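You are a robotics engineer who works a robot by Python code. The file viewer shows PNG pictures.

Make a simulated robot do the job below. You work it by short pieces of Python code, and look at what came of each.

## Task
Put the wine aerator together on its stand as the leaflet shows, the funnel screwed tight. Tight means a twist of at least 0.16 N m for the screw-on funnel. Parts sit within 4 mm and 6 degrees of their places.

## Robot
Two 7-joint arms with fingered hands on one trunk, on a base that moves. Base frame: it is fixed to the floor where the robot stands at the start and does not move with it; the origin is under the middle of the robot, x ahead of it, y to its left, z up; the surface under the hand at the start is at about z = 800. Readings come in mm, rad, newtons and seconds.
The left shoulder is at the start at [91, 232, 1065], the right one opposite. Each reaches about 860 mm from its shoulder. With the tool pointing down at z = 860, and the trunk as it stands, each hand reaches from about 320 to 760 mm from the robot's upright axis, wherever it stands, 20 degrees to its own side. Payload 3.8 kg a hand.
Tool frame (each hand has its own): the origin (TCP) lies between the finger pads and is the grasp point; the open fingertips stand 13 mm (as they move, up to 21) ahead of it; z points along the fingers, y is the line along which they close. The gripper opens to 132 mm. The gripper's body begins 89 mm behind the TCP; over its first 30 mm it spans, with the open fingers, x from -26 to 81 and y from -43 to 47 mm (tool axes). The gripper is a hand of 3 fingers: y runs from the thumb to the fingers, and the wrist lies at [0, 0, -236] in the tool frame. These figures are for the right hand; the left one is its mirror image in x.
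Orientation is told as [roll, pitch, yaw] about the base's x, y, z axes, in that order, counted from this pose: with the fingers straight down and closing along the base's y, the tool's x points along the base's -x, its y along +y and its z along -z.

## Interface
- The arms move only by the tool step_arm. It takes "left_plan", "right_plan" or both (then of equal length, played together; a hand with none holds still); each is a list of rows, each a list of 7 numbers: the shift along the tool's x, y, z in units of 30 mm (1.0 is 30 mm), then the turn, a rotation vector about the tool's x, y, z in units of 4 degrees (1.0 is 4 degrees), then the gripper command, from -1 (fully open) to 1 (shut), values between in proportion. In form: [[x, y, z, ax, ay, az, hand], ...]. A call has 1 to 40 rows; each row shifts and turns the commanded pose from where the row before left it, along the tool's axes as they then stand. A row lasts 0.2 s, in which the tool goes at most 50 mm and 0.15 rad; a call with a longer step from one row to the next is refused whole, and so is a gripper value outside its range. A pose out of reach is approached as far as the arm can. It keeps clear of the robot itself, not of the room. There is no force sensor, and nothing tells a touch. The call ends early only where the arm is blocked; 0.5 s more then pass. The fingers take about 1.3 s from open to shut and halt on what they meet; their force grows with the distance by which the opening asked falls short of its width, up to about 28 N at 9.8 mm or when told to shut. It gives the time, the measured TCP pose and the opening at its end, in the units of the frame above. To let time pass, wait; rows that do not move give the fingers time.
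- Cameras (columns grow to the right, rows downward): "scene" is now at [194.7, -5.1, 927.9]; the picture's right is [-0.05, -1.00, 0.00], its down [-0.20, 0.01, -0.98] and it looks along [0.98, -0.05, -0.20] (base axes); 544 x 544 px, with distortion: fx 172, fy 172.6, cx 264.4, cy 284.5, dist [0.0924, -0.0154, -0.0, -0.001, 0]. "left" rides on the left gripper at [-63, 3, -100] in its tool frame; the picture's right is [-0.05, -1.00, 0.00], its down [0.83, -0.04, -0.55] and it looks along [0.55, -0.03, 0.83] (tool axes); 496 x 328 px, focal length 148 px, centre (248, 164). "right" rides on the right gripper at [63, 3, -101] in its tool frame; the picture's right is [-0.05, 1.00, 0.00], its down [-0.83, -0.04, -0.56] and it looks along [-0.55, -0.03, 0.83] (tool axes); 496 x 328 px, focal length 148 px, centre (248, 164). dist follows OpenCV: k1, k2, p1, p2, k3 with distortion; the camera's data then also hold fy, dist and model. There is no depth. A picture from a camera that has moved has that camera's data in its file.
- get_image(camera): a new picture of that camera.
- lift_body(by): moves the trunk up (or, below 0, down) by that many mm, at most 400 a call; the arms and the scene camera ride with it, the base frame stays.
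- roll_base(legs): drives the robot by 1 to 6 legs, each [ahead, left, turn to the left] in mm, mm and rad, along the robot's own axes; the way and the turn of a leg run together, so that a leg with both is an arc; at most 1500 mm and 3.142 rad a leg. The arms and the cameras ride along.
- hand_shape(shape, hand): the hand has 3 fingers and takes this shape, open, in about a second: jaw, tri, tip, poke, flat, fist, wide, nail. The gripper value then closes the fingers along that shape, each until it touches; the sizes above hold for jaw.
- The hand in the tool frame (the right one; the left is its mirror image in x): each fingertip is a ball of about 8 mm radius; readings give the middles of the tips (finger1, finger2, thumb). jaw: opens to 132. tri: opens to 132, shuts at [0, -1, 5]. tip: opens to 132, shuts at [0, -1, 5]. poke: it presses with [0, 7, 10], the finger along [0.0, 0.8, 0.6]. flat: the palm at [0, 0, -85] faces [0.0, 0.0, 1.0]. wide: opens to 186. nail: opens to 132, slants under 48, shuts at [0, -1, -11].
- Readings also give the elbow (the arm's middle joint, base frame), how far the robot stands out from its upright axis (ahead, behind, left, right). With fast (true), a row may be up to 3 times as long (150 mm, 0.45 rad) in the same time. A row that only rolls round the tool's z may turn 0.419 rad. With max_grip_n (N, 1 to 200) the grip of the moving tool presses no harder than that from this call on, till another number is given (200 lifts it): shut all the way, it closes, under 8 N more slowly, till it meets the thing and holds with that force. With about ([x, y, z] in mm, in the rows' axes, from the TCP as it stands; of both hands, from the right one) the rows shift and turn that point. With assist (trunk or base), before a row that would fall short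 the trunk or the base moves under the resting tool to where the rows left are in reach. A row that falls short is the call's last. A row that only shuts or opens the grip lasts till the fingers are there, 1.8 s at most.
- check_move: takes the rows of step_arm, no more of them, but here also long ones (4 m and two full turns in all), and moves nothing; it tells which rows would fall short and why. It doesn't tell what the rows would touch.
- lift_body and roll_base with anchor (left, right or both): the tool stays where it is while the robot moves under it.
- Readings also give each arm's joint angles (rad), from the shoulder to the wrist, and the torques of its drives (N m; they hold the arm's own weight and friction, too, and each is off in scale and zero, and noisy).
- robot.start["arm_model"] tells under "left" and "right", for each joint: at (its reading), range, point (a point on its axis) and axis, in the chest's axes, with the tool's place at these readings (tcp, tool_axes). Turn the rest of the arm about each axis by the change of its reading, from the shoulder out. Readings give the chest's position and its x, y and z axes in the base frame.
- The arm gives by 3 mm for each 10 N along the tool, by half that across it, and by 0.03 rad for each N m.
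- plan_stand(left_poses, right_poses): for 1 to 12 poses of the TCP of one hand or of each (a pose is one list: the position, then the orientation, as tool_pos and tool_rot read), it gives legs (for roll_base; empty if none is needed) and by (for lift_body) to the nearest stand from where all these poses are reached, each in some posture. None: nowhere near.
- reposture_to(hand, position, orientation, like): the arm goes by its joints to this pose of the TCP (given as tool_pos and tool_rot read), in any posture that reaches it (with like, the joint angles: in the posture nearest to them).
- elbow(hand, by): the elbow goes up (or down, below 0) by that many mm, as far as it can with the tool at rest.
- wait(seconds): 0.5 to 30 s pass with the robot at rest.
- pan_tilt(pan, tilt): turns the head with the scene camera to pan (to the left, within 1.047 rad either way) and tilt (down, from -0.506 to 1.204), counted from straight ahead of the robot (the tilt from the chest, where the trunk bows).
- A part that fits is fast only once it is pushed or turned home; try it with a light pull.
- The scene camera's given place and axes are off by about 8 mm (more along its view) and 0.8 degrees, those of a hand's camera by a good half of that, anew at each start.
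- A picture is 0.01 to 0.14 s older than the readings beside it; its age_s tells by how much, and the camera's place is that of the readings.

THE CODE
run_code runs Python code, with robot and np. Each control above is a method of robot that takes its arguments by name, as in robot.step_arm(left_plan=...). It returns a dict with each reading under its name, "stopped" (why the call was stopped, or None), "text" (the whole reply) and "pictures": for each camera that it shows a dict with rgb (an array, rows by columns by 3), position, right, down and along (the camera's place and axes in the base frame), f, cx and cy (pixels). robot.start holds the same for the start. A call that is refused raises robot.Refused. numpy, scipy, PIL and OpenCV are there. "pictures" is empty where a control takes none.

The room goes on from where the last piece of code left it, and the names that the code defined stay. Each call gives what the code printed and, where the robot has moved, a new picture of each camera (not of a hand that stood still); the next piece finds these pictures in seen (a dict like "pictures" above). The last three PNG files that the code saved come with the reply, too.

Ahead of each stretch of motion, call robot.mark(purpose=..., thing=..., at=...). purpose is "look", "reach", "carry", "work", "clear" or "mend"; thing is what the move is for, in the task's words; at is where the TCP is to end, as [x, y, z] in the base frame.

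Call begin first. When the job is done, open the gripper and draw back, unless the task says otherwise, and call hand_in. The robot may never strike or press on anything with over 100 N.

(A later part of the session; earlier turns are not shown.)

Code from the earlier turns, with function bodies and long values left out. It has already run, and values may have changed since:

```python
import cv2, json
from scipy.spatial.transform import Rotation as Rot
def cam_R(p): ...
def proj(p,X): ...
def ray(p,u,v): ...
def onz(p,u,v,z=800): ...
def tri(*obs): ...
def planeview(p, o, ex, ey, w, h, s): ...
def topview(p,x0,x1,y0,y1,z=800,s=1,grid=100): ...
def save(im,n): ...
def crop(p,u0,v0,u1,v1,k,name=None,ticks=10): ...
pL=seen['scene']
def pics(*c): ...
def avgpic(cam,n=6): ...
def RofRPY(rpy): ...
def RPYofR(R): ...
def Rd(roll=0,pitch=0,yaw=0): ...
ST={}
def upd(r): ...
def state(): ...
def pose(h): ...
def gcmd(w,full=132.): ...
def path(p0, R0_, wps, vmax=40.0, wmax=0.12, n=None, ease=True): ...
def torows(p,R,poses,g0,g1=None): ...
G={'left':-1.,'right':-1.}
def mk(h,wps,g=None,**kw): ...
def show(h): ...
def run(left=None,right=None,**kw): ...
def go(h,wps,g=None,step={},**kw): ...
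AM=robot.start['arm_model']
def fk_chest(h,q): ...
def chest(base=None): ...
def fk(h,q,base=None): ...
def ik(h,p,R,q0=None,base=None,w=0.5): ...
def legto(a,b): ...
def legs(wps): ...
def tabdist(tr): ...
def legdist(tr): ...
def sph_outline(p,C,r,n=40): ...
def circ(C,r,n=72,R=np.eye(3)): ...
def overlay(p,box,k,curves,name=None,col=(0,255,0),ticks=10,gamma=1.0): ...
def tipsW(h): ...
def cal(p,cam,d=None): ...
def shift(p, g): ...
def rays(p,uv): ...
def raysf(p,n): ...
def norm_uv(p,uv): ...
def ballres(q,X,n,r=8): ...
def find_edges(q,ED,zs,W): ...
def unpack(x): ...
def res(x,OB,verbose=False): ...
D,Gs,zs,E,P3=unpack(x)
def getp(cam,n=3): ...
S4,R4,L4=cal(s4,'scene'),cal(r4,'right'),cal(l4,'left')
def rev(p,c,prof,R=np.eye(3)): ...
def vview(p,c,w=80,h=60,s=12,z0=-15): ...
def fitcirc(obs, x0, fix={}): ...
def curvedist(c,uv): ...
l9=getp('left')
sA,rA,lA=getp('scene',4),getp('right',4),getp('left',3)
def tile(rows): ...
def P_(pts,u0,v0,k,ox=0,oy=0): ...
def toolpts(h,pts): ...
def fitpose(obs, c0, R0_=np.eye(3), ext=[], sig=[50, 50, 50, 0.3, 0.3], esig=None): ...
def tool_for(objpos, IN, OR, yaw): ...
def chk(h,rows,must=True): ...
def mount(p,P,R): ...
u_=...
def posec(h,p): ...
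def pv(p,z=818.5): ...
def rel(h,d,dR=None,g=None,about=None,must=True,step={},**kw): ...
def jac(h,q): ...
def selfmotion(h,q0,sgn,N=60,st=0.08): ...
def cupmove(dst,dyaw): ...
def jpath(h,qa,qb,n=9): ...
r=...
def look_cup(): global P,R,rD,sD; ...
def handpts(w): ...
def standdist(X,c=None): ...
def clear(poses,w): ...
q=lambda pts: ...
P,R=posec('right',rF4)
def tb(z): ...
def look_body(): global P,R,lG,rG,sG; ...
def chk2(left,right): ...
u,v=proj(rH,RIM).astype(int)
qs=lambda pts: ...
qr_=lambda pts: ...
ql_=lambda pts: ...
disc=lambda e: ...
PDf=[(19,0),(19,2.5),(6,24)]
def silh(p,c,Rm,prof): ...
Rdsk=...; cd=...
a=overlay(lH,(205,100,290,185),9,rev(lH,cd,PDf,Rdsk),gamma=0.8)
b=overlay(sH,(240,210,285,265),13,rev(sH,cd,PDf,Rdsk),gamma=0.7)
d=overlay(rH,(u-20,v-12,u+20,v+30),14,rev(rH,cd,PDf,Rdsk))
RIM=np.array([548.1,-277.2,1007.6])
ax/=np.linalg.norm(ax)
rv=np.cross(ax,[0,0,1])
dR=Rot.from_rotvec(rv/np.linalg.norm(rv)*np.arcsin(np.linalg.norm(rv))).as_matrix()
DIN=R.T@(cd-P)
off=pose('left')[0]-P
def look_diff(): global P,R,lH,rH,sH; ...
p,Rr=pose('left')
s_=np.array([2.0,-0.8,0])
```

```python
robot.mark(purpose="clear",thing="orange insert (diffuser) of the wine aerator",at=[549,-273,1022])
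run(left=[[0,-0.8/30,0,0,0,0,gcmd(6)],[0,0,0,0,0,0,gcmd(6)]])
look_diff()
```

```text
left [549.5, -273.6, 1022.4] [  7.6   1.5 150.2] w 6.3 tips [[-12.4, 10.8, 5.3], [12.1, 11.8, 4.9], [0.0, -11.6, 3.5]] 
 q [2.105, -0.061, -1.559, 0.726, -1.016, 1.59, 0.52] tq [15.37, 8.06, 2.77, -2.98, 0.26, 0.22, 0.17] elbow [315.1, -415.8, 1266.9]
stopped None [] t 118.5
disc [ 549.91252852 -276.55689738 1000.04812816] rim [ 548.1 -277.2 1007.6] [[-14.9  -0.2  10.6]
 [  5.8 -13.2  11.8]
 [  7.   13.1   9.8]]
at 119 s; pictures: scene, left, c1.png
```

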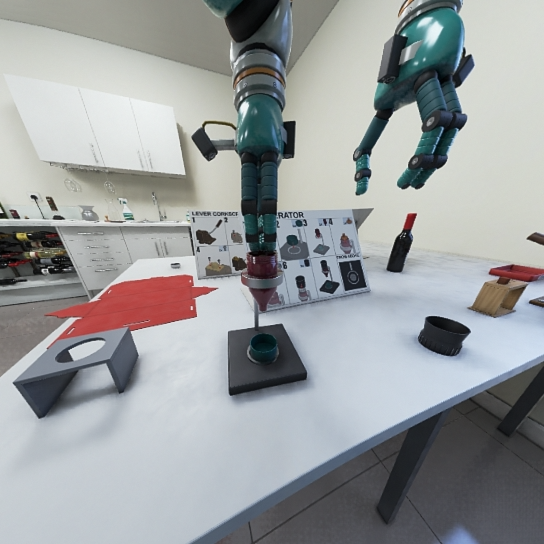

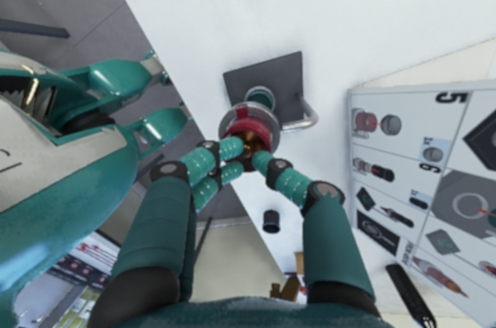

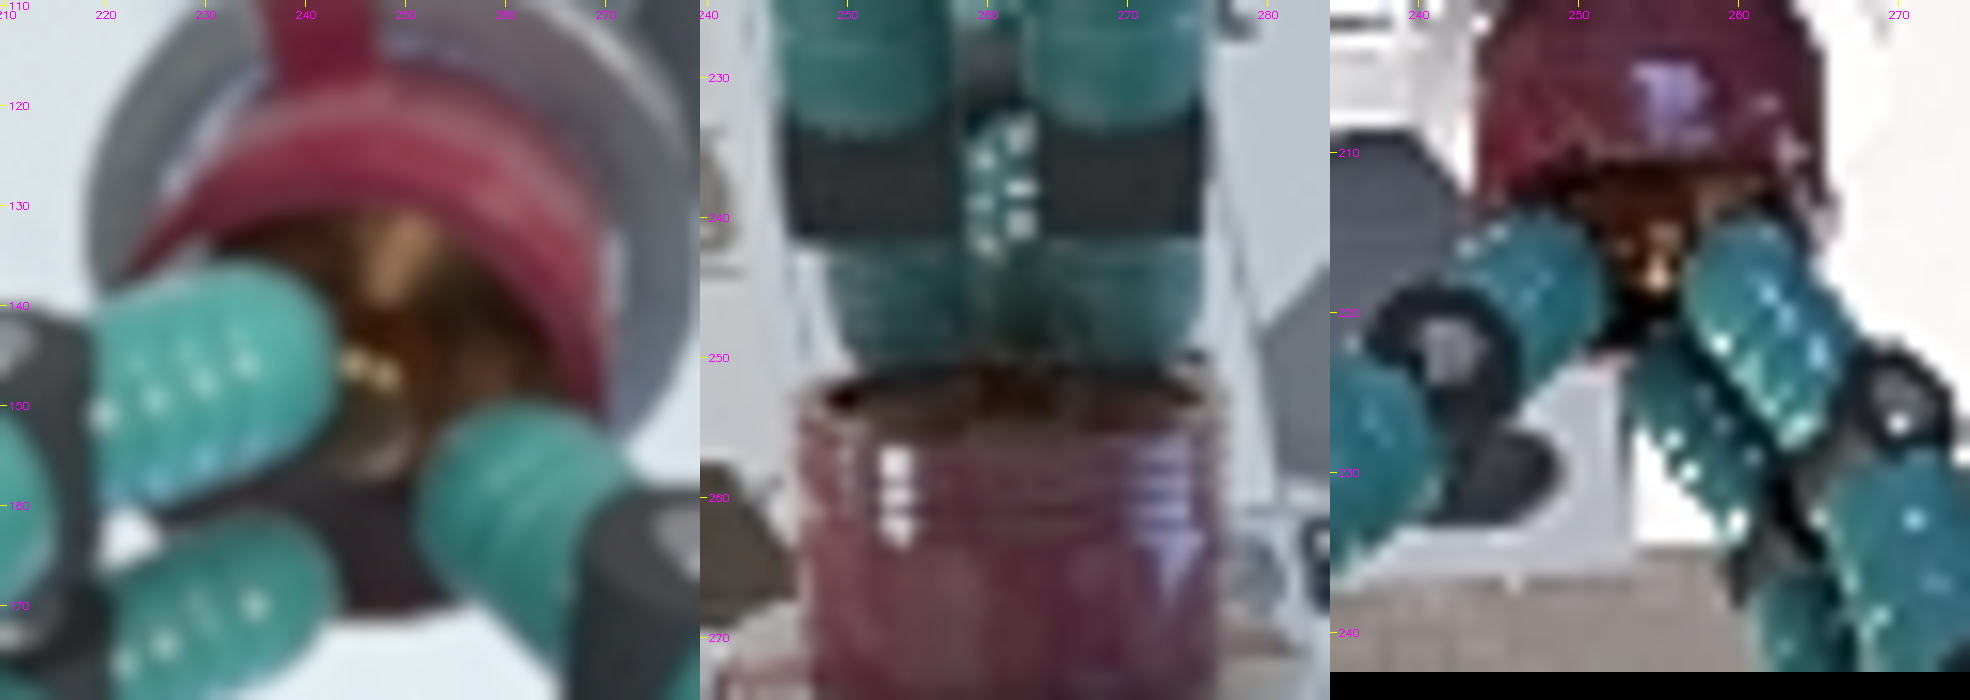

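```python
p,Rr=pose('left')
robot.mark(purpose="clear",thing="orange insert (diffuser) of the wine aerator",at=[540,-275,1070])
rows=torows(p,Rr,[(p+[0,0,6],Rr)],G['left'])+torows(p+[0,0,6],Rr,path(p+[0,0,6],Rr,[([538,-274,1068],Rd(0,0,145))],vmax=14),G['left'],gcmd(62))
chk('left',rows); run(left=rows)
sH,rH,lH=getp('scene'),getp('right'),getp('left')
def dz(z): return [(19,z+2),(6,z+24)]
a=overlay(lH,(215,105,285,175),12,rev(lH,RIM,[(20.3,0)]),gamma=0.55); a2=overlay(lH,(215,105,285,175),12,rev(lH,RIM,dz(-26)),gamma=0.55)
b=overlay(sH,(240,238,285,268),18,rev(sH,RIM,[(6,-2)]),gamma=0.6)
d=overlay(rH,(u-20,v-16,u+20,v+14),18,rev(rH,RIM,[(6,-2)]),gamma=0.6); save(tile([[a,a2],[b,d]]),'c1.png')
```

```text
every row is in reach
left [538.0, -273.8, 1066.8] [4.000e-01 1.000e-01 1.449e+02] w 60.7 tips [[-12.1, 38.2, 6.5], [11.6, 38.7, 5.1], [0.6, -39.6, 3.6]] 
 q [2.182, 0.112, -1.525, 1.012, -1.059, 1.491, 0.564] tq [14.99, 8.89, 3.5, -3.86, -0.02, 0.26, 0.1] elbow [275.7, -409.9, 1314.4]
stopped None [] t 120.2
at 120 s; pictures: scene, left, c1.png
```

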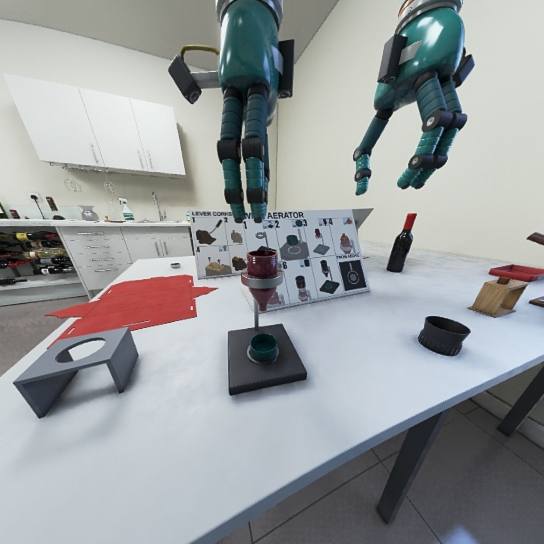

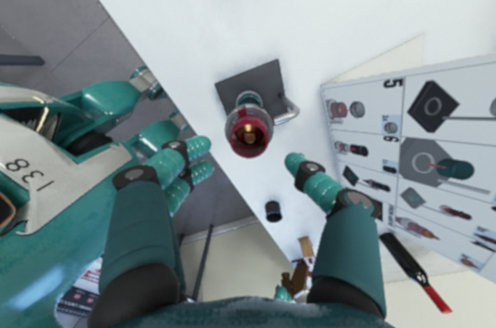

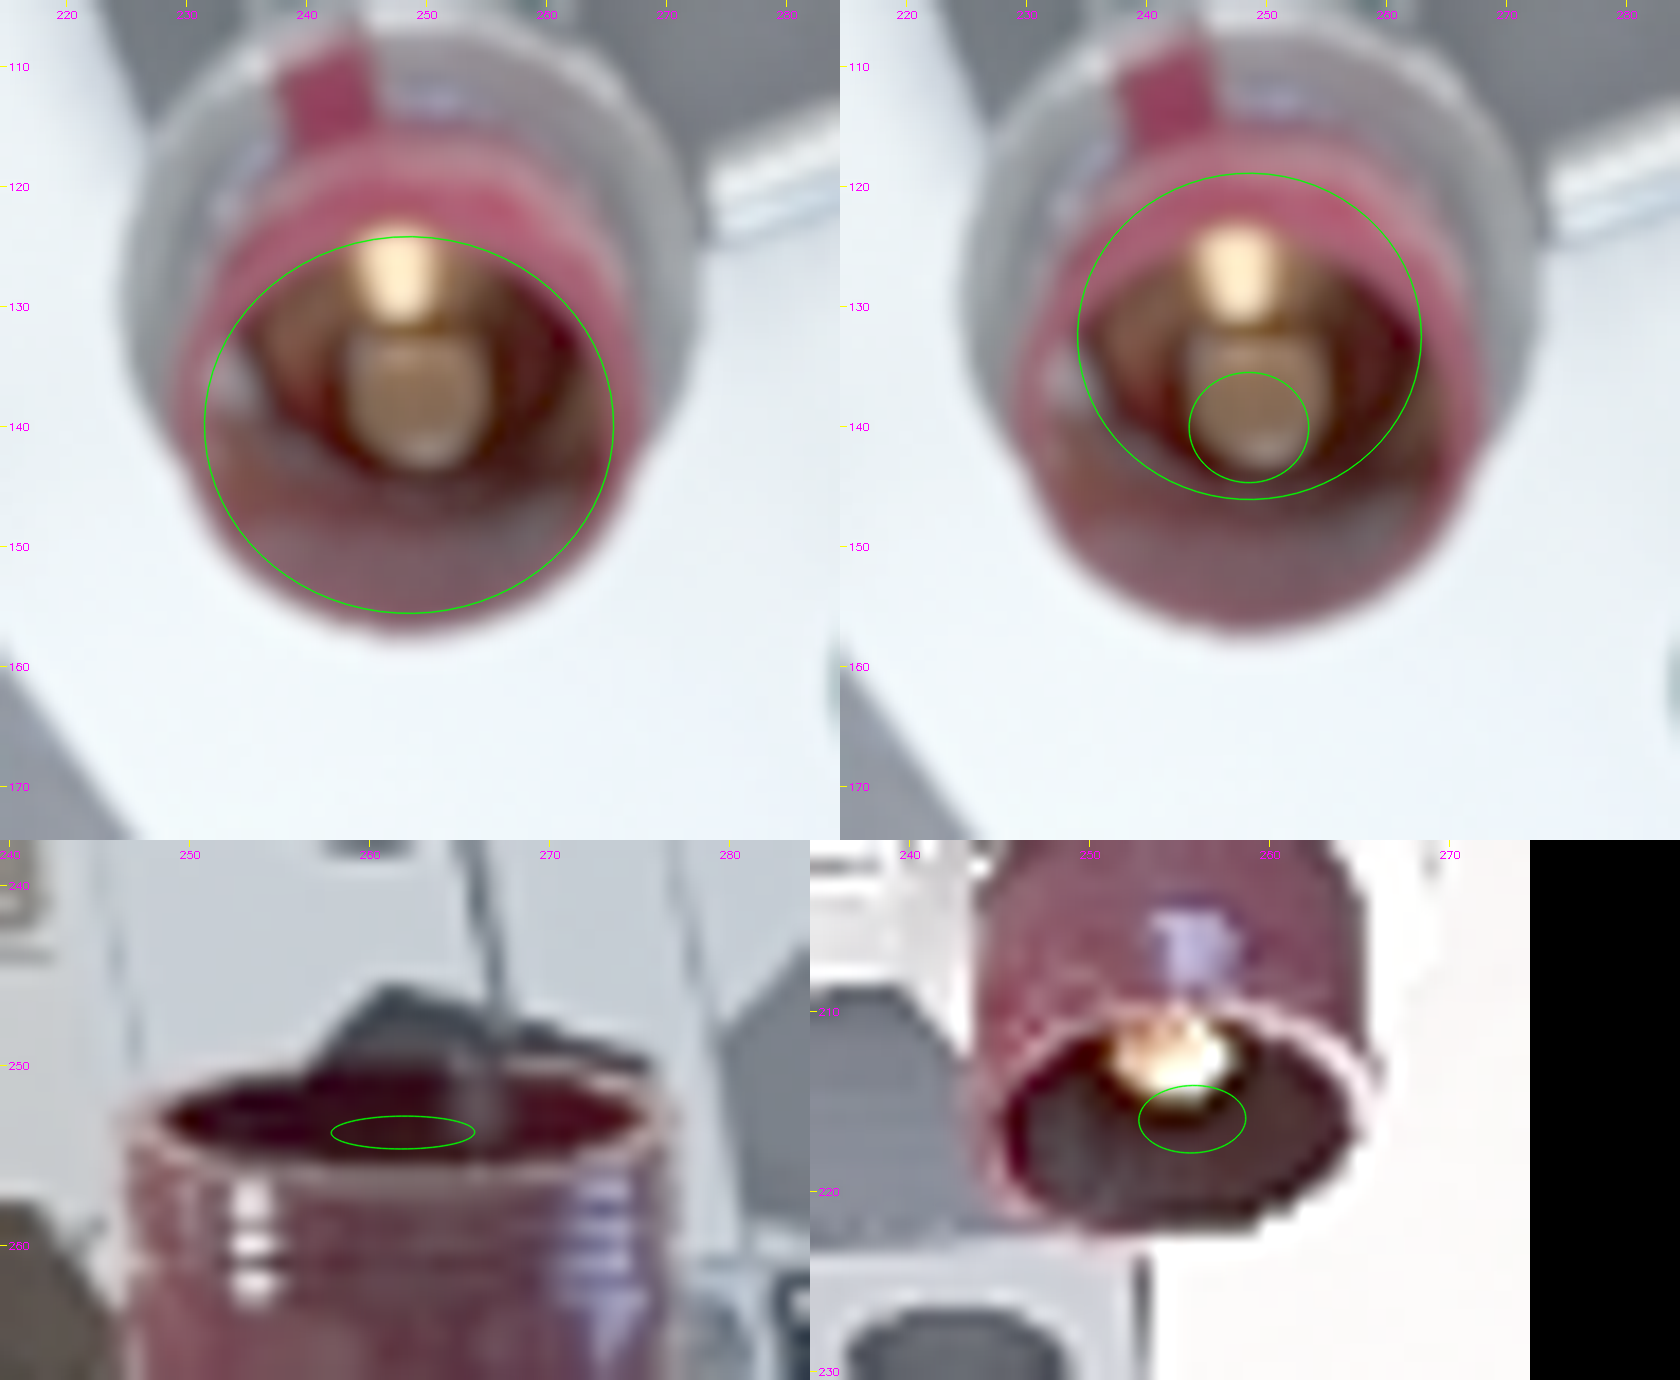

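```python
X,e=tri((lH,249.3,138.3),(rH,254.6,212.4)); print('knob top rel. rim',(X-RIM).round(1),e)
def relpos(x,y,z,b=None):
    b=ST['robot x, y, heading'] if b is None else b; c,s=np.cos(b[2]),np.sin(b[2]); return np.array([b[0]+c*x-s*y,b[1]+s*x+c*y,z])
t_=relpos(420,330,1135); print(t_)
robot.mark(purpose="reach",thing="sieve",at=[405,454,820])
rows=mk('left',[([400,-270,1110],Rd(0,0,148)),(t_,Rd(0,0,152))],vmax=42); chk('left',rows); run(left=rows)
L,tr=legs([(40,-690,60),(-190,-380,15),(-75,-30,2)])
print(np.round(L,2), legdist(tr)[::8].round(), legdist(tr).min(), tabdist(tr).min())
assert legdist(tr).min()>340
r=upd(robot.roll_base(legs=L)); print(r['stopped'],ST['robot x, y, heading'],r['text'].split('\n')[-1]); show('left')
lI=getp('left'); sI=getp('scene')
SV=np.array([405,454,799.]); u_,v_=proj(lI,SV+[0,0,20]).astype(int); print(u_,v_)
overlay(lI,(max(u_-40,0),max(v_-35,0),u_+40,v_+35),12,rev(lI,SV,[(20,20)]),'c1.png')
```

```text
knob top rel. rim [ 1.5  1.  -9.7] [array([ 0.5, -0.2]), array([0.3, 0. ])]
[  27.58665924 -319.43802364 1135.        ]
every row is in reach
left [24.6, -318.8, 1133.2] [-2.000e-01  1.000e-01  1.518e+02] w 61.3 tips [[-11.9, 39.2, 6.2], [11.6, 38.7, 5.1], [0.6, -39.6, 3.6]] 
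 q [2.033, 1.513, -1.578, 1.78, -1.147, 1.656, 0.059] tq [12.05, 0.47, 4.67, -3.43, -0.14, 0.26, 0.17] elbow [-104.6, -582.9, 1330.7]
stopped None [] t 123.7
[[-6.8530e+01  3.6687e+02 -6.5000e-01]
 [ 6.4100e+00  3.9606e+02 -7.9000e-01]
 [ 1.6583e+02  3.2986e+02 -2.3000e-01]] [433. 418. 406. 395. 388. 383. 382. 372. 364. 358. 356. 357. 361. 352.
 341. 337. 341. 354. 373.] 336.93464531621765 219.7057824651526
Traceback (most recent call last):
  File "code76", line 10, in <module>
    assert legdist(tr).min()>340
           ^^^^^^^^^^^^^^^^^^^^^
AssertionError
at 124 s; pictures: scene, left
```

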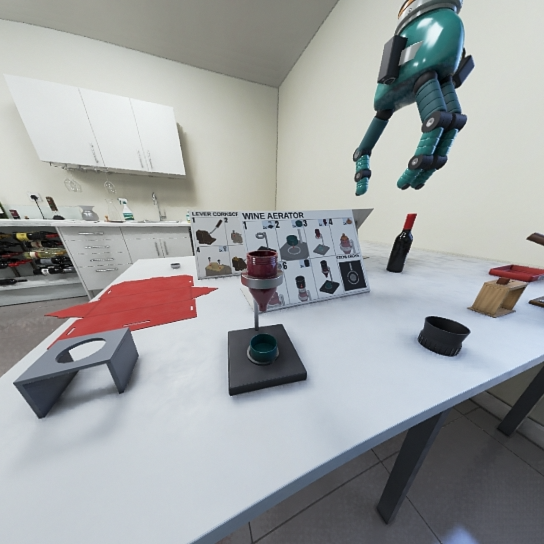

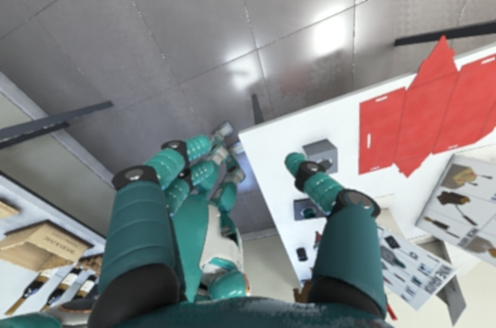

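```python
L,tr=legs([(40,-700,60),(-215,-380,15),(-85,-25,2)])
print(np.round(L,2), legdist(tr).min(), tabdist(tr).min())
assert legdist(tr).min()>345
r=upd(robot.roll_base(legs=L)); print(r['stopped'],ST['robot x, y, heading'],r['text'].split('\n')[-1]); show('left')
lI=getp('left'); sI=getp('scene')
SV=np.array([405,454,799.]); u_,v_=proj(lI,SV+[0,0,20]).astype(int); print(u_,v_)
overlay(lI,(max(u_-40,0),max(v_-35,0),u_+40,v_+35),12,rev(lI,SV,[(20,20)]),'c1.png')
```

```text
[[-7.8500e+01  3.6485e+02 -6.5000e-01]
 [-7.7000e+00  4.1981e+02 -7.9000e-01]
 [ 1.8143e+02  3.3260e+02 -2.3000e-01]] 355.366594301437 230.15826278816746
None [-80.4, -18.3, 0.036] head pan, tilt: [-0.581, 0.4]
left [326.2, 323.0, 1133.9] [-0.1  0.1 56.5] w 61.3 tips [[-11.9, 39.2, 6.2], [11.6, 38.7, 5.1], [0.6, -39.6, 3.6]] 
 q [2.033, 1.513, -1.578, 1.782, -1.147, 1.656, 0.061] tq [11.47, 0.78, 4.72, -2.96, -0.2, 0.15, 0.16] elbow [76.1, 482.2, 1331.6]
246 13
at 134 s; pictures: scene, right, left, c1.png
```

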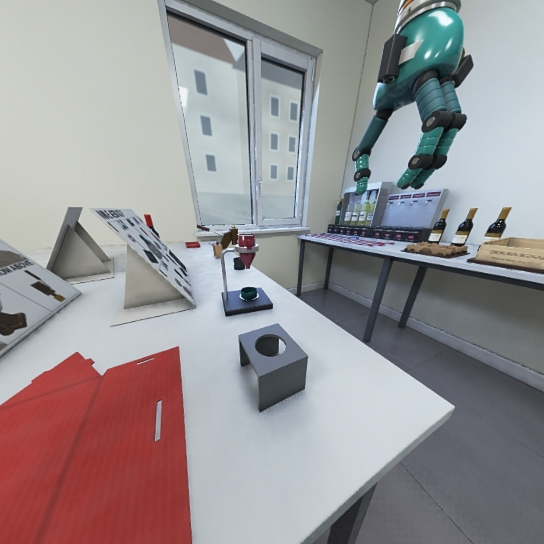

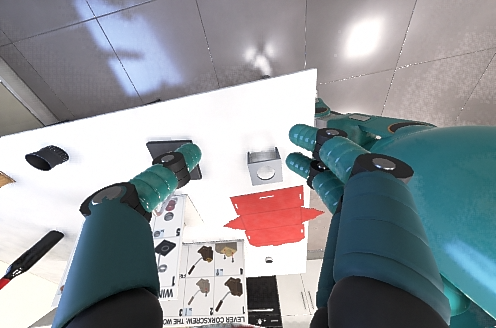

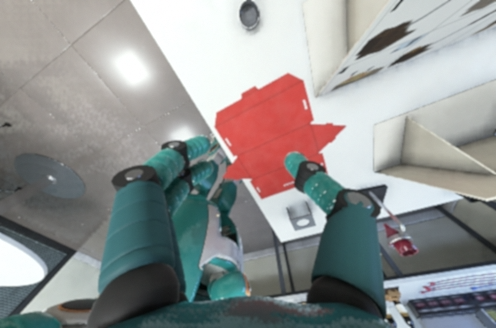

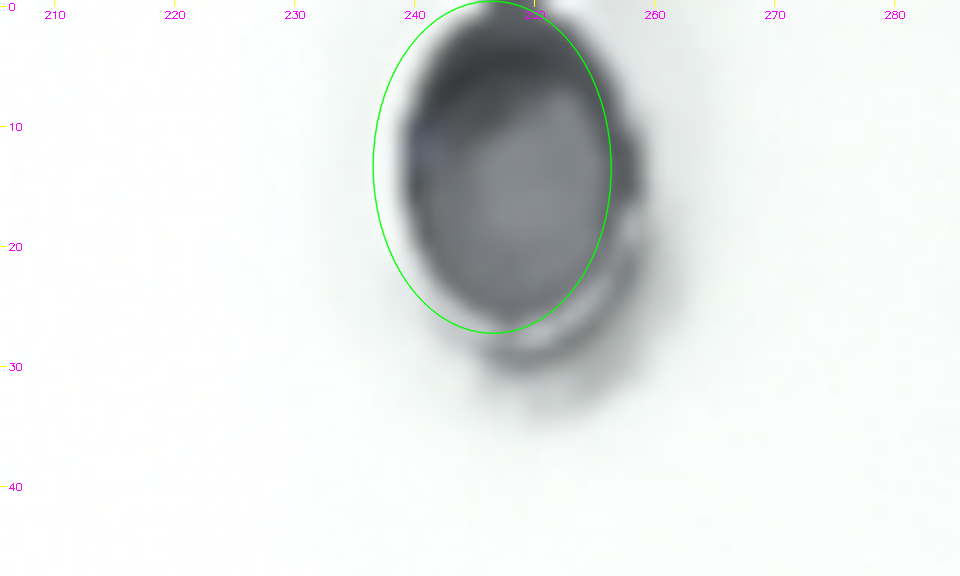

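```python
PLc=shift(cal(pL,'scene'),-Gs[2]*[1,1,0])
q4=lambda pts:P_(pts,272,333,20); qL=lambda pts:P_(pts,160,265,20)
print('rim',fitcirc([(S4,q4([(125,225),(520,265),(310,118),(335,372),(190,150),(450,160)])),(PLc,qL([(258,330),(648,290),(450,337),(500,275)])),(L4,[(416,199.5),(422.6,207),(418,211.6),(411,203.5)])],[404,459,820,20]))
print('flange',fitcirc([(S4,q4([(103,305),(538,330),(330,462),(170,410)])),(PLc,qL([(245,410),(675,372)]))],[404,459,808,22]))
f,e=fitcirc([(lI,P_([(402,150),(630,150),(510,328),(450,40),(580,30)],206,0,12))],[409,452,820,20],{2:820}); print(f,e)
SV=np.array([f[0],f[1],799.])
Rs=Rd(0,0,72)
rows=mk('left',[([365,420,1060],Rd(0,0,68)),([395,452,950],Rs),(SV+[0,0,65],Rs)]); chk('left',rows); run(left=rows)
lI=getp('left')
overlay(lI,(190,90,310,190),9,rev(lI,SV,[(20,21),(22,9)])+[sph_outline(lI,t,8) for t in tipsW('left')],'c1.png')
```

```text
rim (array([403.8, 457.8, 818.7,  20.3]), array([ 0.4,  0.4,  0. , -0.2, -0.3,  0.2,  0.2,  0.6, -0.2, -0.2, -0.8,
       -0.5, -0.3, -0.5]))
flange (array([403.7, 456.3, 809.4,  23.7]), array([-0. , -0. , -0.1,  0.1,  0.1, -0. ]))
[408.6 451.6 820.   19.3] [ 0.1 -0.1  0.  -0.1  0.2]
every row is in reach
left [408.5, 453.5, 861.2] [-0.1 -0.1 72. ] w 61.2 tips [[-11.9, 39.2, 6.2], [11.6, 38.7, 5.1], [0.6, -39.6, 3.6]] 
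 q [1.497, 1.288, -1.758, 1.278, -1.265, 1.112, -0.134] tq [14.65, 7.16, 4.04, -2.64, -0.19, 0.09, 0.18] elbow [137.4, 476.2, 1221.4]
stopped None [] t 137.0
at 137 s; pictures: scene, left, c1.png
```

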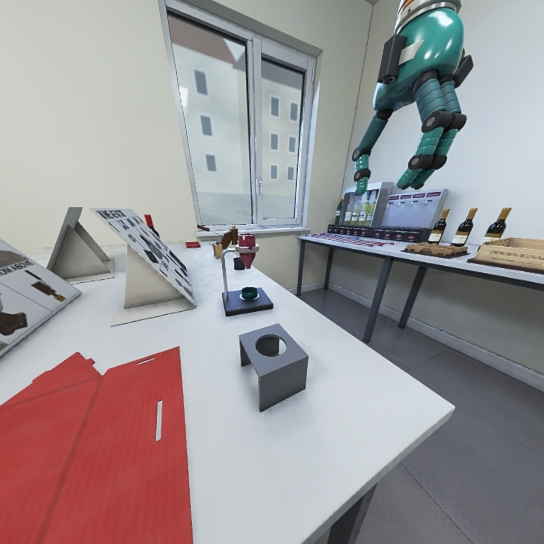

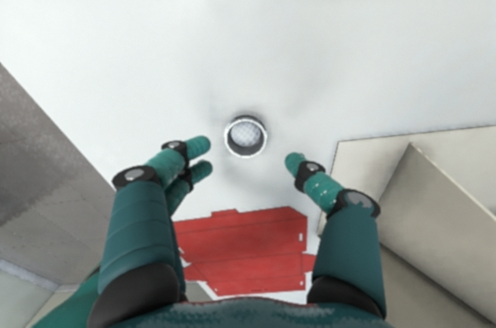

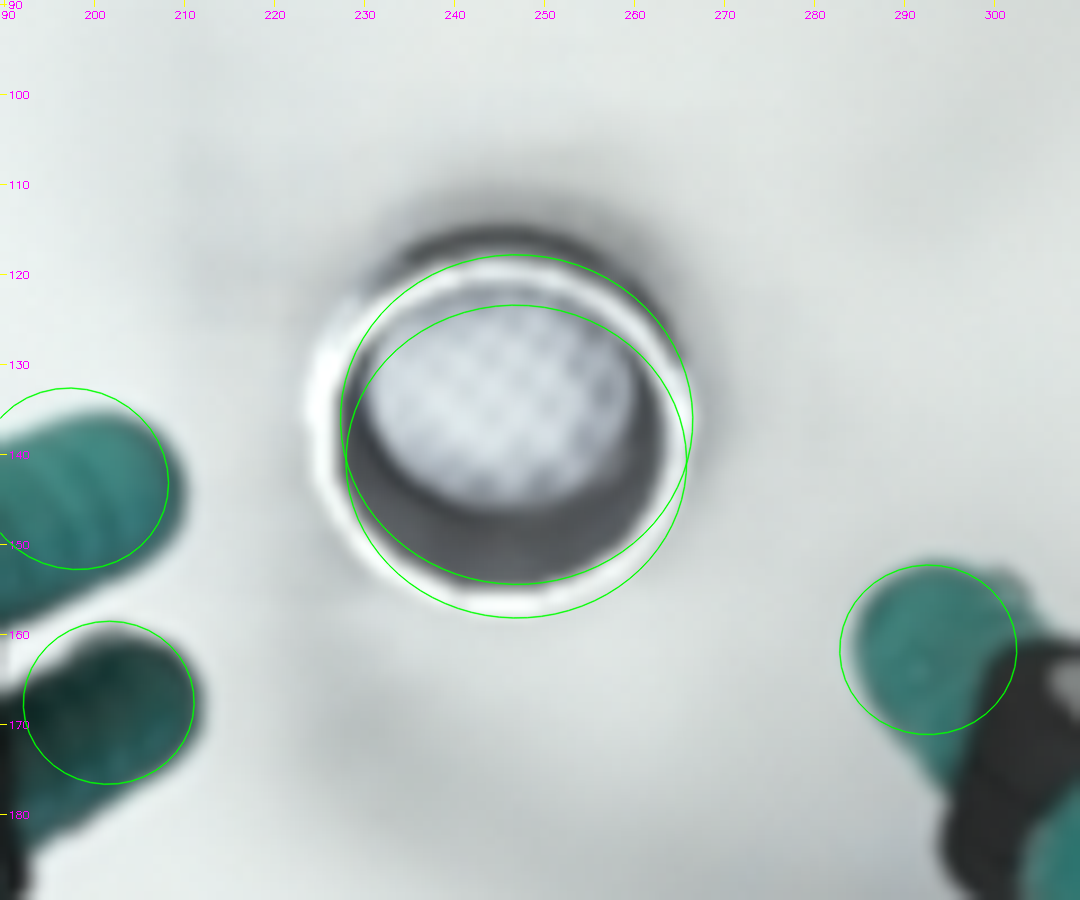

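```python
f,e=fitcirc([(lI,P_([(335,430),(665,440),(505,590),(500,285),(385,545),(620,545)],190,90,9))],[408,453,819,19.5],{2:819}); print(f,e)
SV=np.array([f[0],f[1],799.]); P,R=posec('left',lI)
tg=SV+[0,0,16.5+4.7]-R@[0,0.3,0]; print(P,tg)
rel('left',tg-P,g=gcmd(54),vmax=16)
lI2=getp('left'); P,R=posec('left',lI2); print(P,R.T@(SV+[0,0,20]-P))
overlay(lI2,(190,110,310,200),9,rev(lI2,SV,[(f[3],20),(23.7,9)])+[sph_outline(lI2,t,8) for t in np.array(ST['left_fingertips'])@R.T+P],'c1.png')
```

```text
[407.5 454.6 819.   19.3] [ 0.1 -0.  -0.1 -0.  -0.1  0.1]
[408.95058866 452.89755316 861.24765999] [407.78528652 454.50720175 820.20029719]
every row is in reach
left [407.5, 455.1, 821.0] [-0.2 -0.1 72. ] w 54.8 tips [[-11.8, 36.2, 5.1], [12.3, 34.5, 4.3], [0.3, -35.6, 3.7]] 
 q [1.422, 1.234, -1.756, 1.223, -1.269, 1.047, -0.15] tq [14.72, 7.97, 3.78, -2.6, -0.09, 0.09, 0.17] elbow [144.4, 468.0, 1199.7]
stopped None [] t 138.2
[409.87012764 452.02815097 821.60224775] [-1.71440545  3.04830004  2.60236174]
at 138 s; pictures: scene, left, c1.png
```

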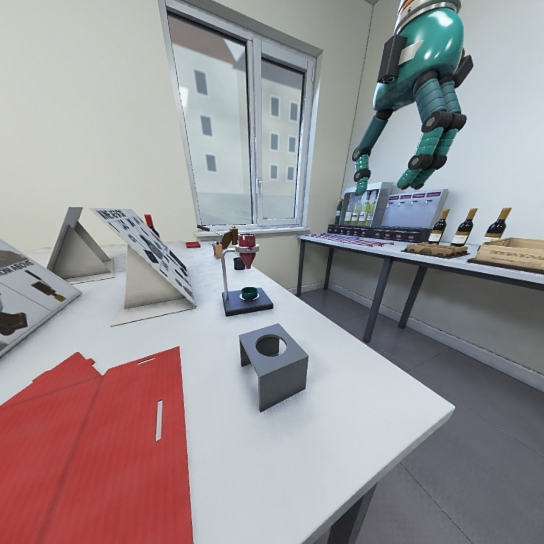

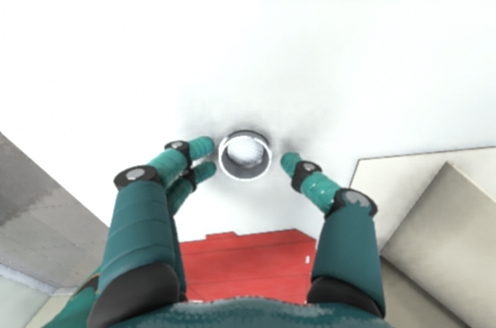

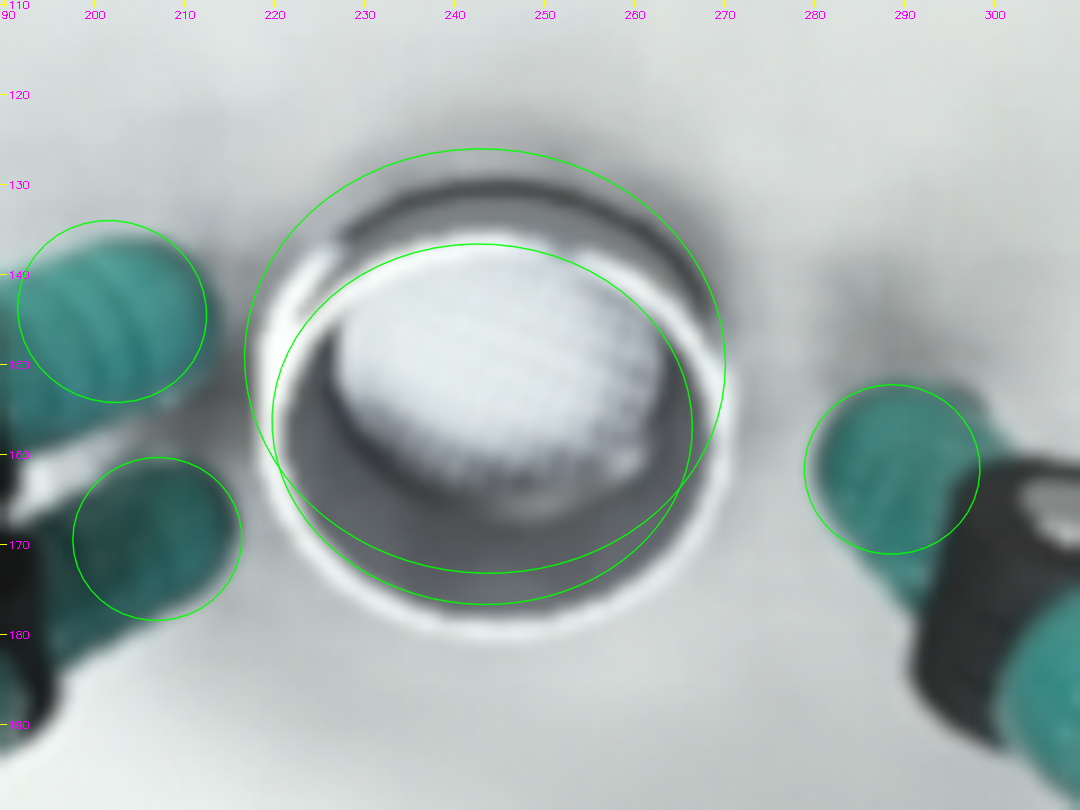

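```python
run(left=[[-0.9/30,1.2/30,2.0/30,0,0,0,G['left']],[0,0,0,0,0,0,1.0]],max_grip_n=6)
lI3=getp('left')
robot.mark(purpose="carry",thing="sieve",at=[407,455,860])
run(left=[[0,0,-d/30,0,0,0,1.0] for d in(4,8,12,12,6)])
lI4=getp('left')
save(tile([[crop(lI3,200,118,295,192,10),crop(lI4,200,118,295,192,10)]]),'c1.png')
```

```text
left [408.2, 456.0, 820.0] [-0.2 -0.1 72. ] w 35.2 tips [[-12.2, 26.6, 4.7], [11.9, 26.5, 4.8], [-0.2, -25.9, 3.6]] 
 q [1.419, 1.234, -1.756, 1.218, -1.269, 1.044, -0.154] tq [14.19, 7.56, 3.86, -2.94, -0.14, 0.19, 0.16] elbow [146.1, 471.0, 1196.8]
stopped None [] t 139.9
left [406.9, 455.7, 862.8] [-0.2 -0.2 72. ] w 35.2 tips [[-12.2, 26.6, 4.7], [12.0, 25.8, 5.8], [-0.2, -25.9, 3.6]] 
 q [1.485, 1.292, -1.738, 1.276, -1.274, 1.117, -0.136] tq [14.11, 6.72, 4.08, -3.04, -0.04, 0.22, 0.11] elbow [133.6, 475.6, 1219.3]
stopped None [] t 141.2
at 141 s; pictures: scene, left, c1.png
```

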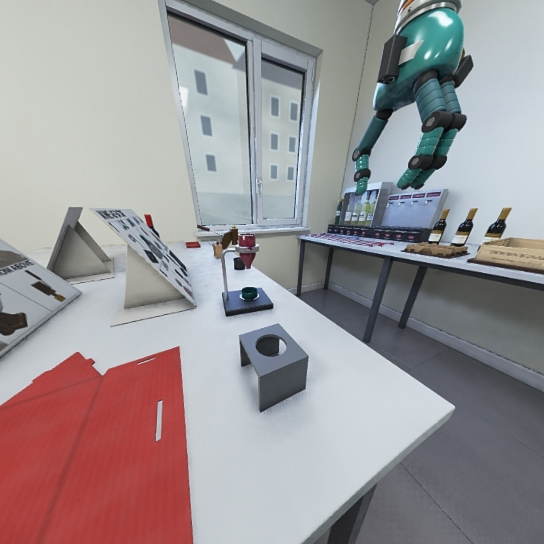

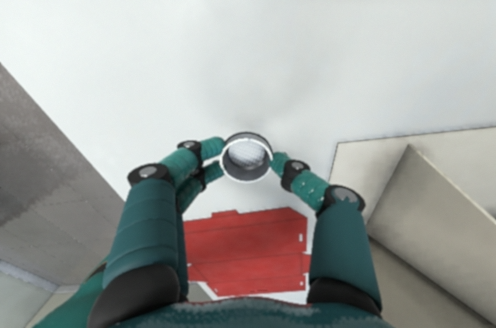

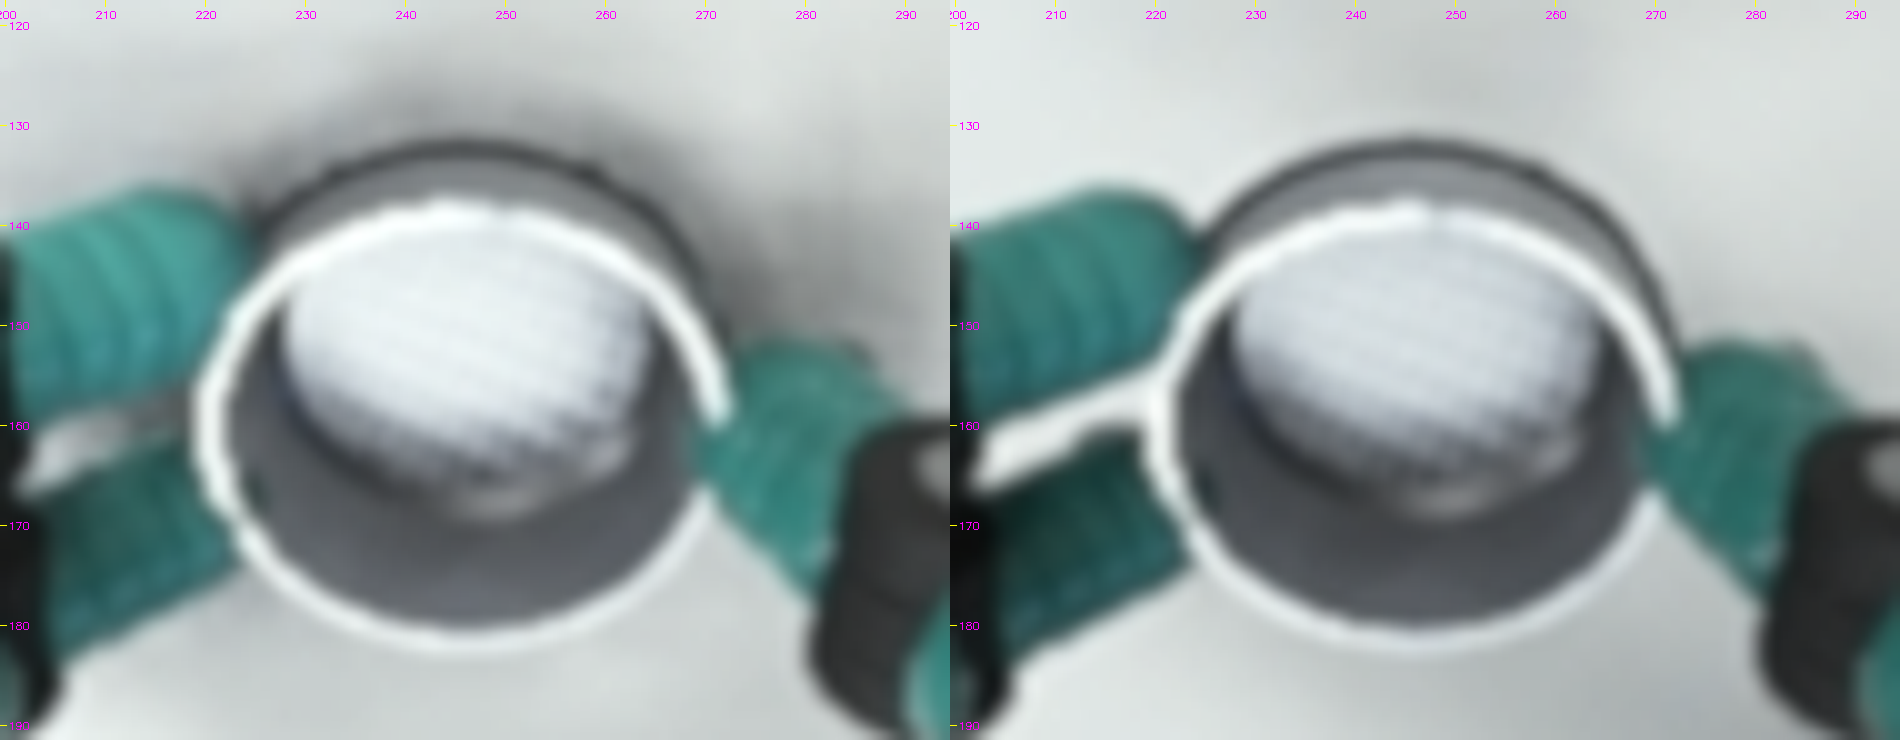

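```python
ps=getp('scene'); pl=getp('left'); pr=getp('right')
from PIL import Image
def up(p,k): return np.array(Image.fromarray(np.clip(p['rgb'],0,255).astype(np.uint8)).resize((p['rgb'].shape[1]*k,p['rgb'].shape[0]*k),Image.BICUBIC))
Image.fromarray(up(ps,2)).save('s.png'); Image.fromarray(up(pl,2)).save('l.png'); Image.fromarray(up(pr,2)).save('r.png')
L,tr=legs([(-215,-380,15),(40,-700,60),(410,-695,97)])
print(L,legdist(tr).min())
```

```text
[[-187.40903480058824, -338.7159504103207, 0.2257993877991494], [7.697773444253988, -419.8144503841057, 0.7853981633974483], [80.04945681798253, -367.9352582376894, 0.6457718232379019]] 354.55185701497174
at 141 s; pictures: s.png, l.png, r.png
```

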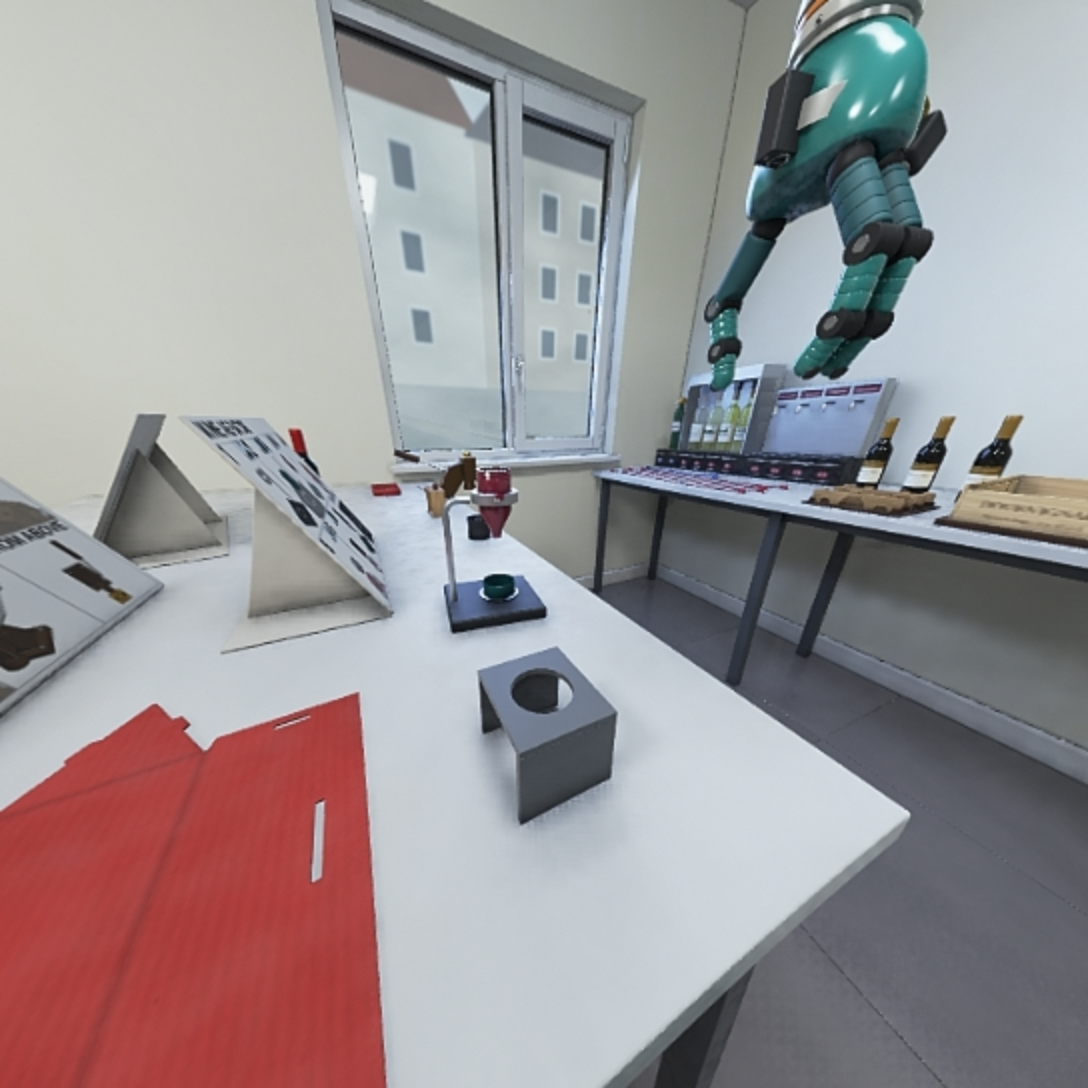

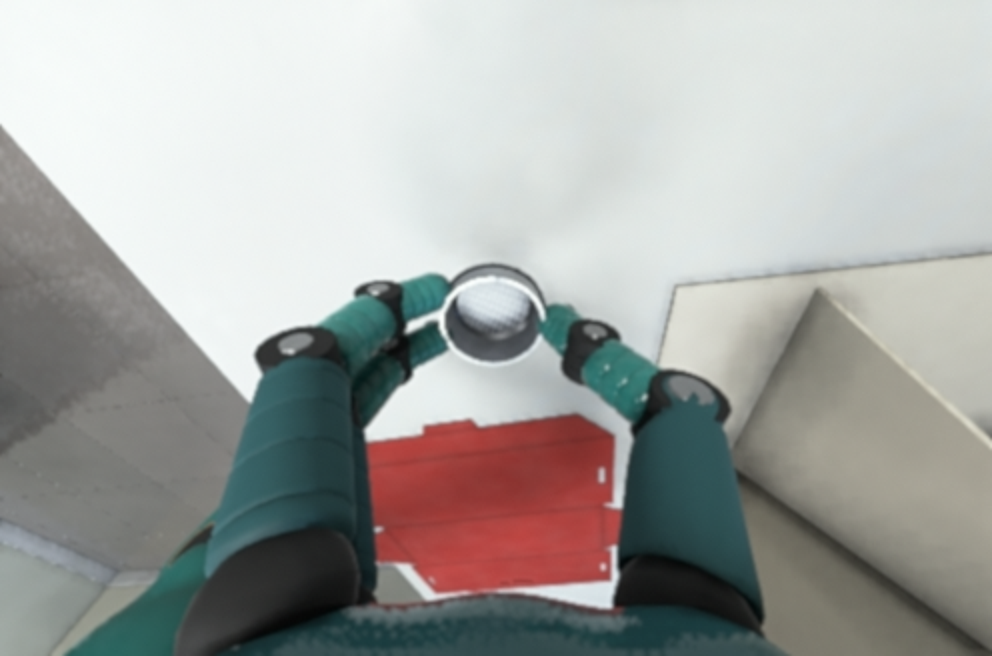

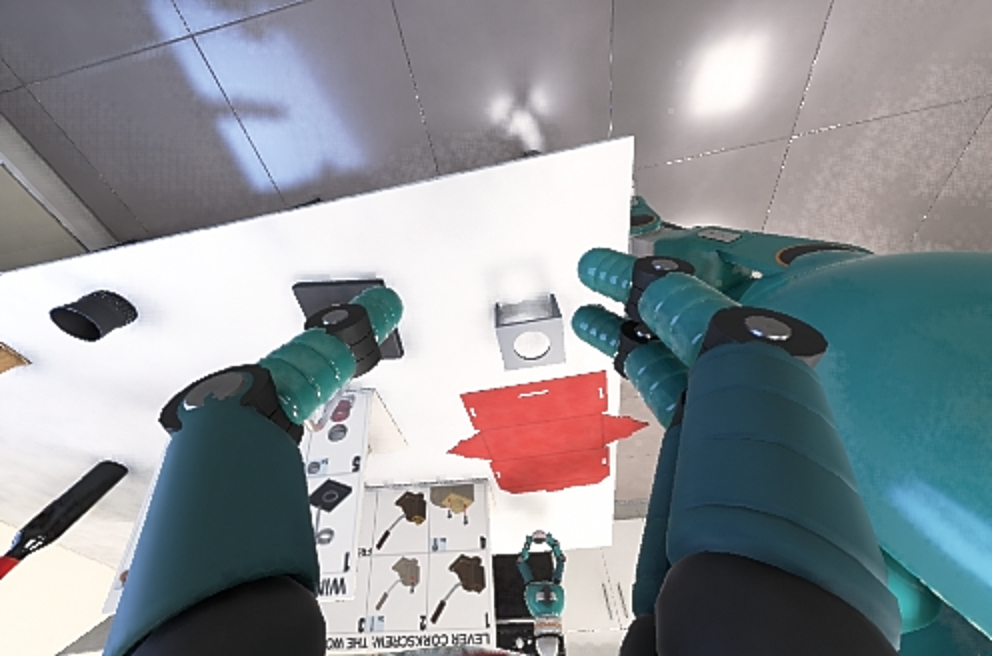

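```python
np.set_printoptions(precision=2,suppress=True,linewidth=160)
print(AM['left']['range']); print(AM['right']['range'])
def frame(z,x):
    z=np.array(z,float); z/=np.linalg.norm(z); x=np.array(x,float); x-=z*(x@z); x/=np.linalg.norm(x); return np.c_[x,np.cross(z,x),z]
for b in [(406,-696,97),(440,-700,97),(460,-705,95),(440,-715,92),(470,-725,97)]:
    B=[b[0],b[1],np.radians(b[2])]; print(b)
    for h,p,R,nm in [('left',[548,-277,1018],Rd(0,0,150),'sieve'),('left',[548,-277,1070],Rd(0,0,150),'sieve hi'),
                 ('right',[893,-392,812],Rd(0,0,172),'funnel'),('right',[548,-277,1012],Rd(0,0,167),'screw'),('right',[548,-277,1070],Rd(0,0,167),'screw hi')]:
        q,e=ik(h,np.array(p,float),R,base=B); _,_,pts,_=fk(h,q,B)
        print('  ',nm,q,round(e,2),'sh-wr',np.linalg.norm(pts[1]-pts[5]).round(),'elb',pts[3].round())
```

```text
[[-1.15192, 2.96706], [-0.40143, 2.56563], [-2.56563, 2.56563], [0.03491, 2.51327], [-2.86234, 2.86234], [-2.00713, 2.00713], [-3.00197, 3.00197]]
[[-1.15192, 2.96706], [-0.40143, 2.56563], [-2.56563, 2.56563], [0.03491, 2.51327], [-2.86234, 2.86234], [-2.00713, 2.00713], [-3.00197, 3.00197]]
(406, -696, 97)
   sieve [ 2.12  0.07 -1.58  1.03 -1.1   1.4   0.68] 0.0 sh-wr 569.0 elb [ 281. -407. 1291.]
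   sieve hi [ 2.2   0.09 -1.54  0.98 -1.04  1.48  0.64] 0.0 sh-wr 575.0 elb [ 284. -417. 1317.]
   funnel [ 0.9   1.92 -1.56  2.01 -1.56  0.73  0.56] 0.0 sh-wr 383.0 elb [ 948. -586. 1269.]
   screw [ 1.54  1.18 -1.17  2.03 -1.42  1.59  1.53] 0.0 sh-wr 379.0 elb [ 828. -383. 1238.]
   screw hi [ 1.66  1.2  -1.14  1.98 -1.3   1.67  1.52] 0.0 sh-wr 390.0 elb [ 824. -386. 1268.]
(440, -700, 97)
   sieve [ 2.1   0.18 -1.59  1.17 -1.11  1.37  0.7 ] 0.0 sh-wr 550.0 elb [ 281. -403. 1300.]
   sieve hi [ 2.18  0.2  -1.56  1.12 -1.04  1.45  0.66] 0.0 sh-wr 557.0 elb [ 282. -413. 1327.]
   funnel [ 0.9   1.88 -1.51  2.09 -1.65  0.78  0.72] 0.0 sh-wr 364.0 elb [ 982. -581. 1262.]
   screw [ 1.58  1.08 -1.19  1.98 -1.43  1.6   1.59] 0.0 sh-wr 391.0 elb [ 833. -368. 1236.]
   screw hi [ 1.7   1.1  -1.16  1.93 -1.31  1.67  1.57] 0.0 sh-wr 402.0 elb [ 829. -372. 1268.]
(460, -705, 95)
   sieve [ 2.09  0.28 -1.61  1.27 -1.12  1.35  0.72] 0.0 sh-wr 535.0 elb [ 279. -397. 1306.]
   sieve hi [ 2.16  0.3  -1.58  1.22 -1.05  1.43  0.68] 0.0 sh-wr 542.0 elb [ 280. -407. 1333.]
   funnel [ 0.91  1.81 -1.44  2.1  -1.69  0.86  0.79] 0.0 sh-wr 362.0 elb [1005. -586. 1246.]
   screw [ 1.62  0.97 -1.21  1.89 -1.44  1.6   1.58] 0.0 sh-wr 411.0 elb [ 833. -369. 1235.]
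   screw hi [ 1.73  0.99 -1.18  1.85 -1.33  1.67  1.56] 0.0 sh-wr 421.0 elb [ 829. -373. 1269.]
(440, -715, 92)
   sieve [ 2.08  0.27 -1.61  1.2  -1.12  1.37  0.72] 0.0 sh-wr 545.0 elb [ 278. -397. 1301.]
   sieve hi [ 2.15  0.29 -1.58  1.15 -1.05  1.45  0.68] 0.0 sh-wr 552.0 elb [ 279. -407. 1327.]
   funnel [ 0.92  1.74 -1.39  1.99 -1.64  0.91  0.68] 0.0 sh-wr 389.0 elb [ 989. -608. 1232.]
   screw [ 1.63  0.95 -1.21  1.83 -1.45  1.61  1.49] 0.0 sh-wr 426.0 elb [ 823. -395. 1234.]
   screw hi [ 1.73  0.97 -1.19  1.78 -1.34  1.68  1.47] 0.0 sh-wr 436.0 elb [ 819. -399. 1267.]
(470, -725, 97)
   sieve [ 2.07  0.24 -1.6   1.16 -1.12  1.38  0.62] 0.0 sh-wr 552.0 elb [ 290. -422. 1297.]
   sieve hi [ 2.15  0.26 -1.57  1.11 -1.06  1.47  0.59] 0.0 sh-wr 559.0 elb [ 293. -432. 1323.]
   funnel [ 0.91  1.8  -1.43  2.08 -1.68  0.86  0.82] 0.0 sh-wr 366.0 elb [1010. -585. 1244.]
   screw [ 1.62  0.97 -1.21  1.83 -1.45  1.61  1.56] 0.0 sh-wr 425.0 elb [ 830. -376. 1234.]
   screw hi [ 1.73  0.99 -1.19  1.79 -1.34  1.68  1.54] 0.0 sh-wr 435.0 elb [ 826. -380. 1267.]
at 141 s; pictures: none, as the robot has not moved
```

```python
p,R=pose('left')
tp=relpos(405,90,1110)
rows=mk('left',[([385,430,940],Rd(0,0,70)),([345,270,1070],Rd(0,0,64)),(tp,Rd(0,0,59))],vmax=42)
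chk('left',rows)
L,tr=legs([(-215,-380,15),(40,-705,60),(443,-710,93)])
print(L,legdist(tr).min()); assert legdist(tr).min()>345
robot.mark(purpose='carry',thing='sieve',at=[float(v) for v in tp])
r=run(left=rows)
assert r['stopped'] is None and 33<ST['left_gripper_width']<38
B=[443,-710,np.radians(93)]
robot.mark(purpose='carry',thing='sieve',at=[float(v) for v in relpos(405,90,1110,B)])
r=upd(robot.roll_base(legs=L)); print(r['stopped'],ST['robot x, y, heading']); show('left'); show('right')
```

```text
every row is in reach
[[-187.40903480058824, -338.7159504103207, 0.2257993877991494], [4.574303312977714, -423.8850359104966, 0.7853981633974483], [90.4618221913129, -398.51782853741014, 0.5759586531581289]] 354.55185701497174
left [323.1, 86.6, 1113.7] [ 0.2  0.4 59.5] w 34.8 tips [[-12.2, 26.6, 4.7], [12.0, 25.8, 5.8], [-0.2, -25.9, 3.6]] 
 q [2.112, 0.974, -1.538, 1.799, -1.075, 1.494, 0.649] tq [14.33, 4.32, 5.0, -3.28, -0.07, 0.11, 0.17] elbow [187.6, 353.4, 1357.9]
stopped None [] t 144.4
None [439.4, -707.4, 1.613]
left [329.0, -305.8, 1114.0] [  0.2   0.3 149.8] w 34.3 tips [[-12.2, 26.6, 4.7], [12.1, 25.9, 4.3], [-0.2, -25.9, 3.6]] 
 q [2.11, 0.974, -1.538, 1.798, -1.075, 1.494, 0.648] tq [14.25, 3.95, 4.71, -3.66, -0.12, 0.12, 0.14] elbow [64.1, -443.6, 1358.9]
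right [809.9, -343.4, 1101.9] [  0.1  -0.1 167.4] w 65.3 tips [[11.8, 41.0, 5.3], [-11.9, 40.8, 5.8], [0.2, -41.8, 4.3]] 
 q [1.478, 1.78, -1.03, 2.007, -1.197, 1.698, 0.894] tq [8.0, 5.14, 6.2, -1.56, -0.02, -0.07, -0.02] elbow [974.7, -589.8, 1286.3]
at 155 s; pictures: scene, right, left
```

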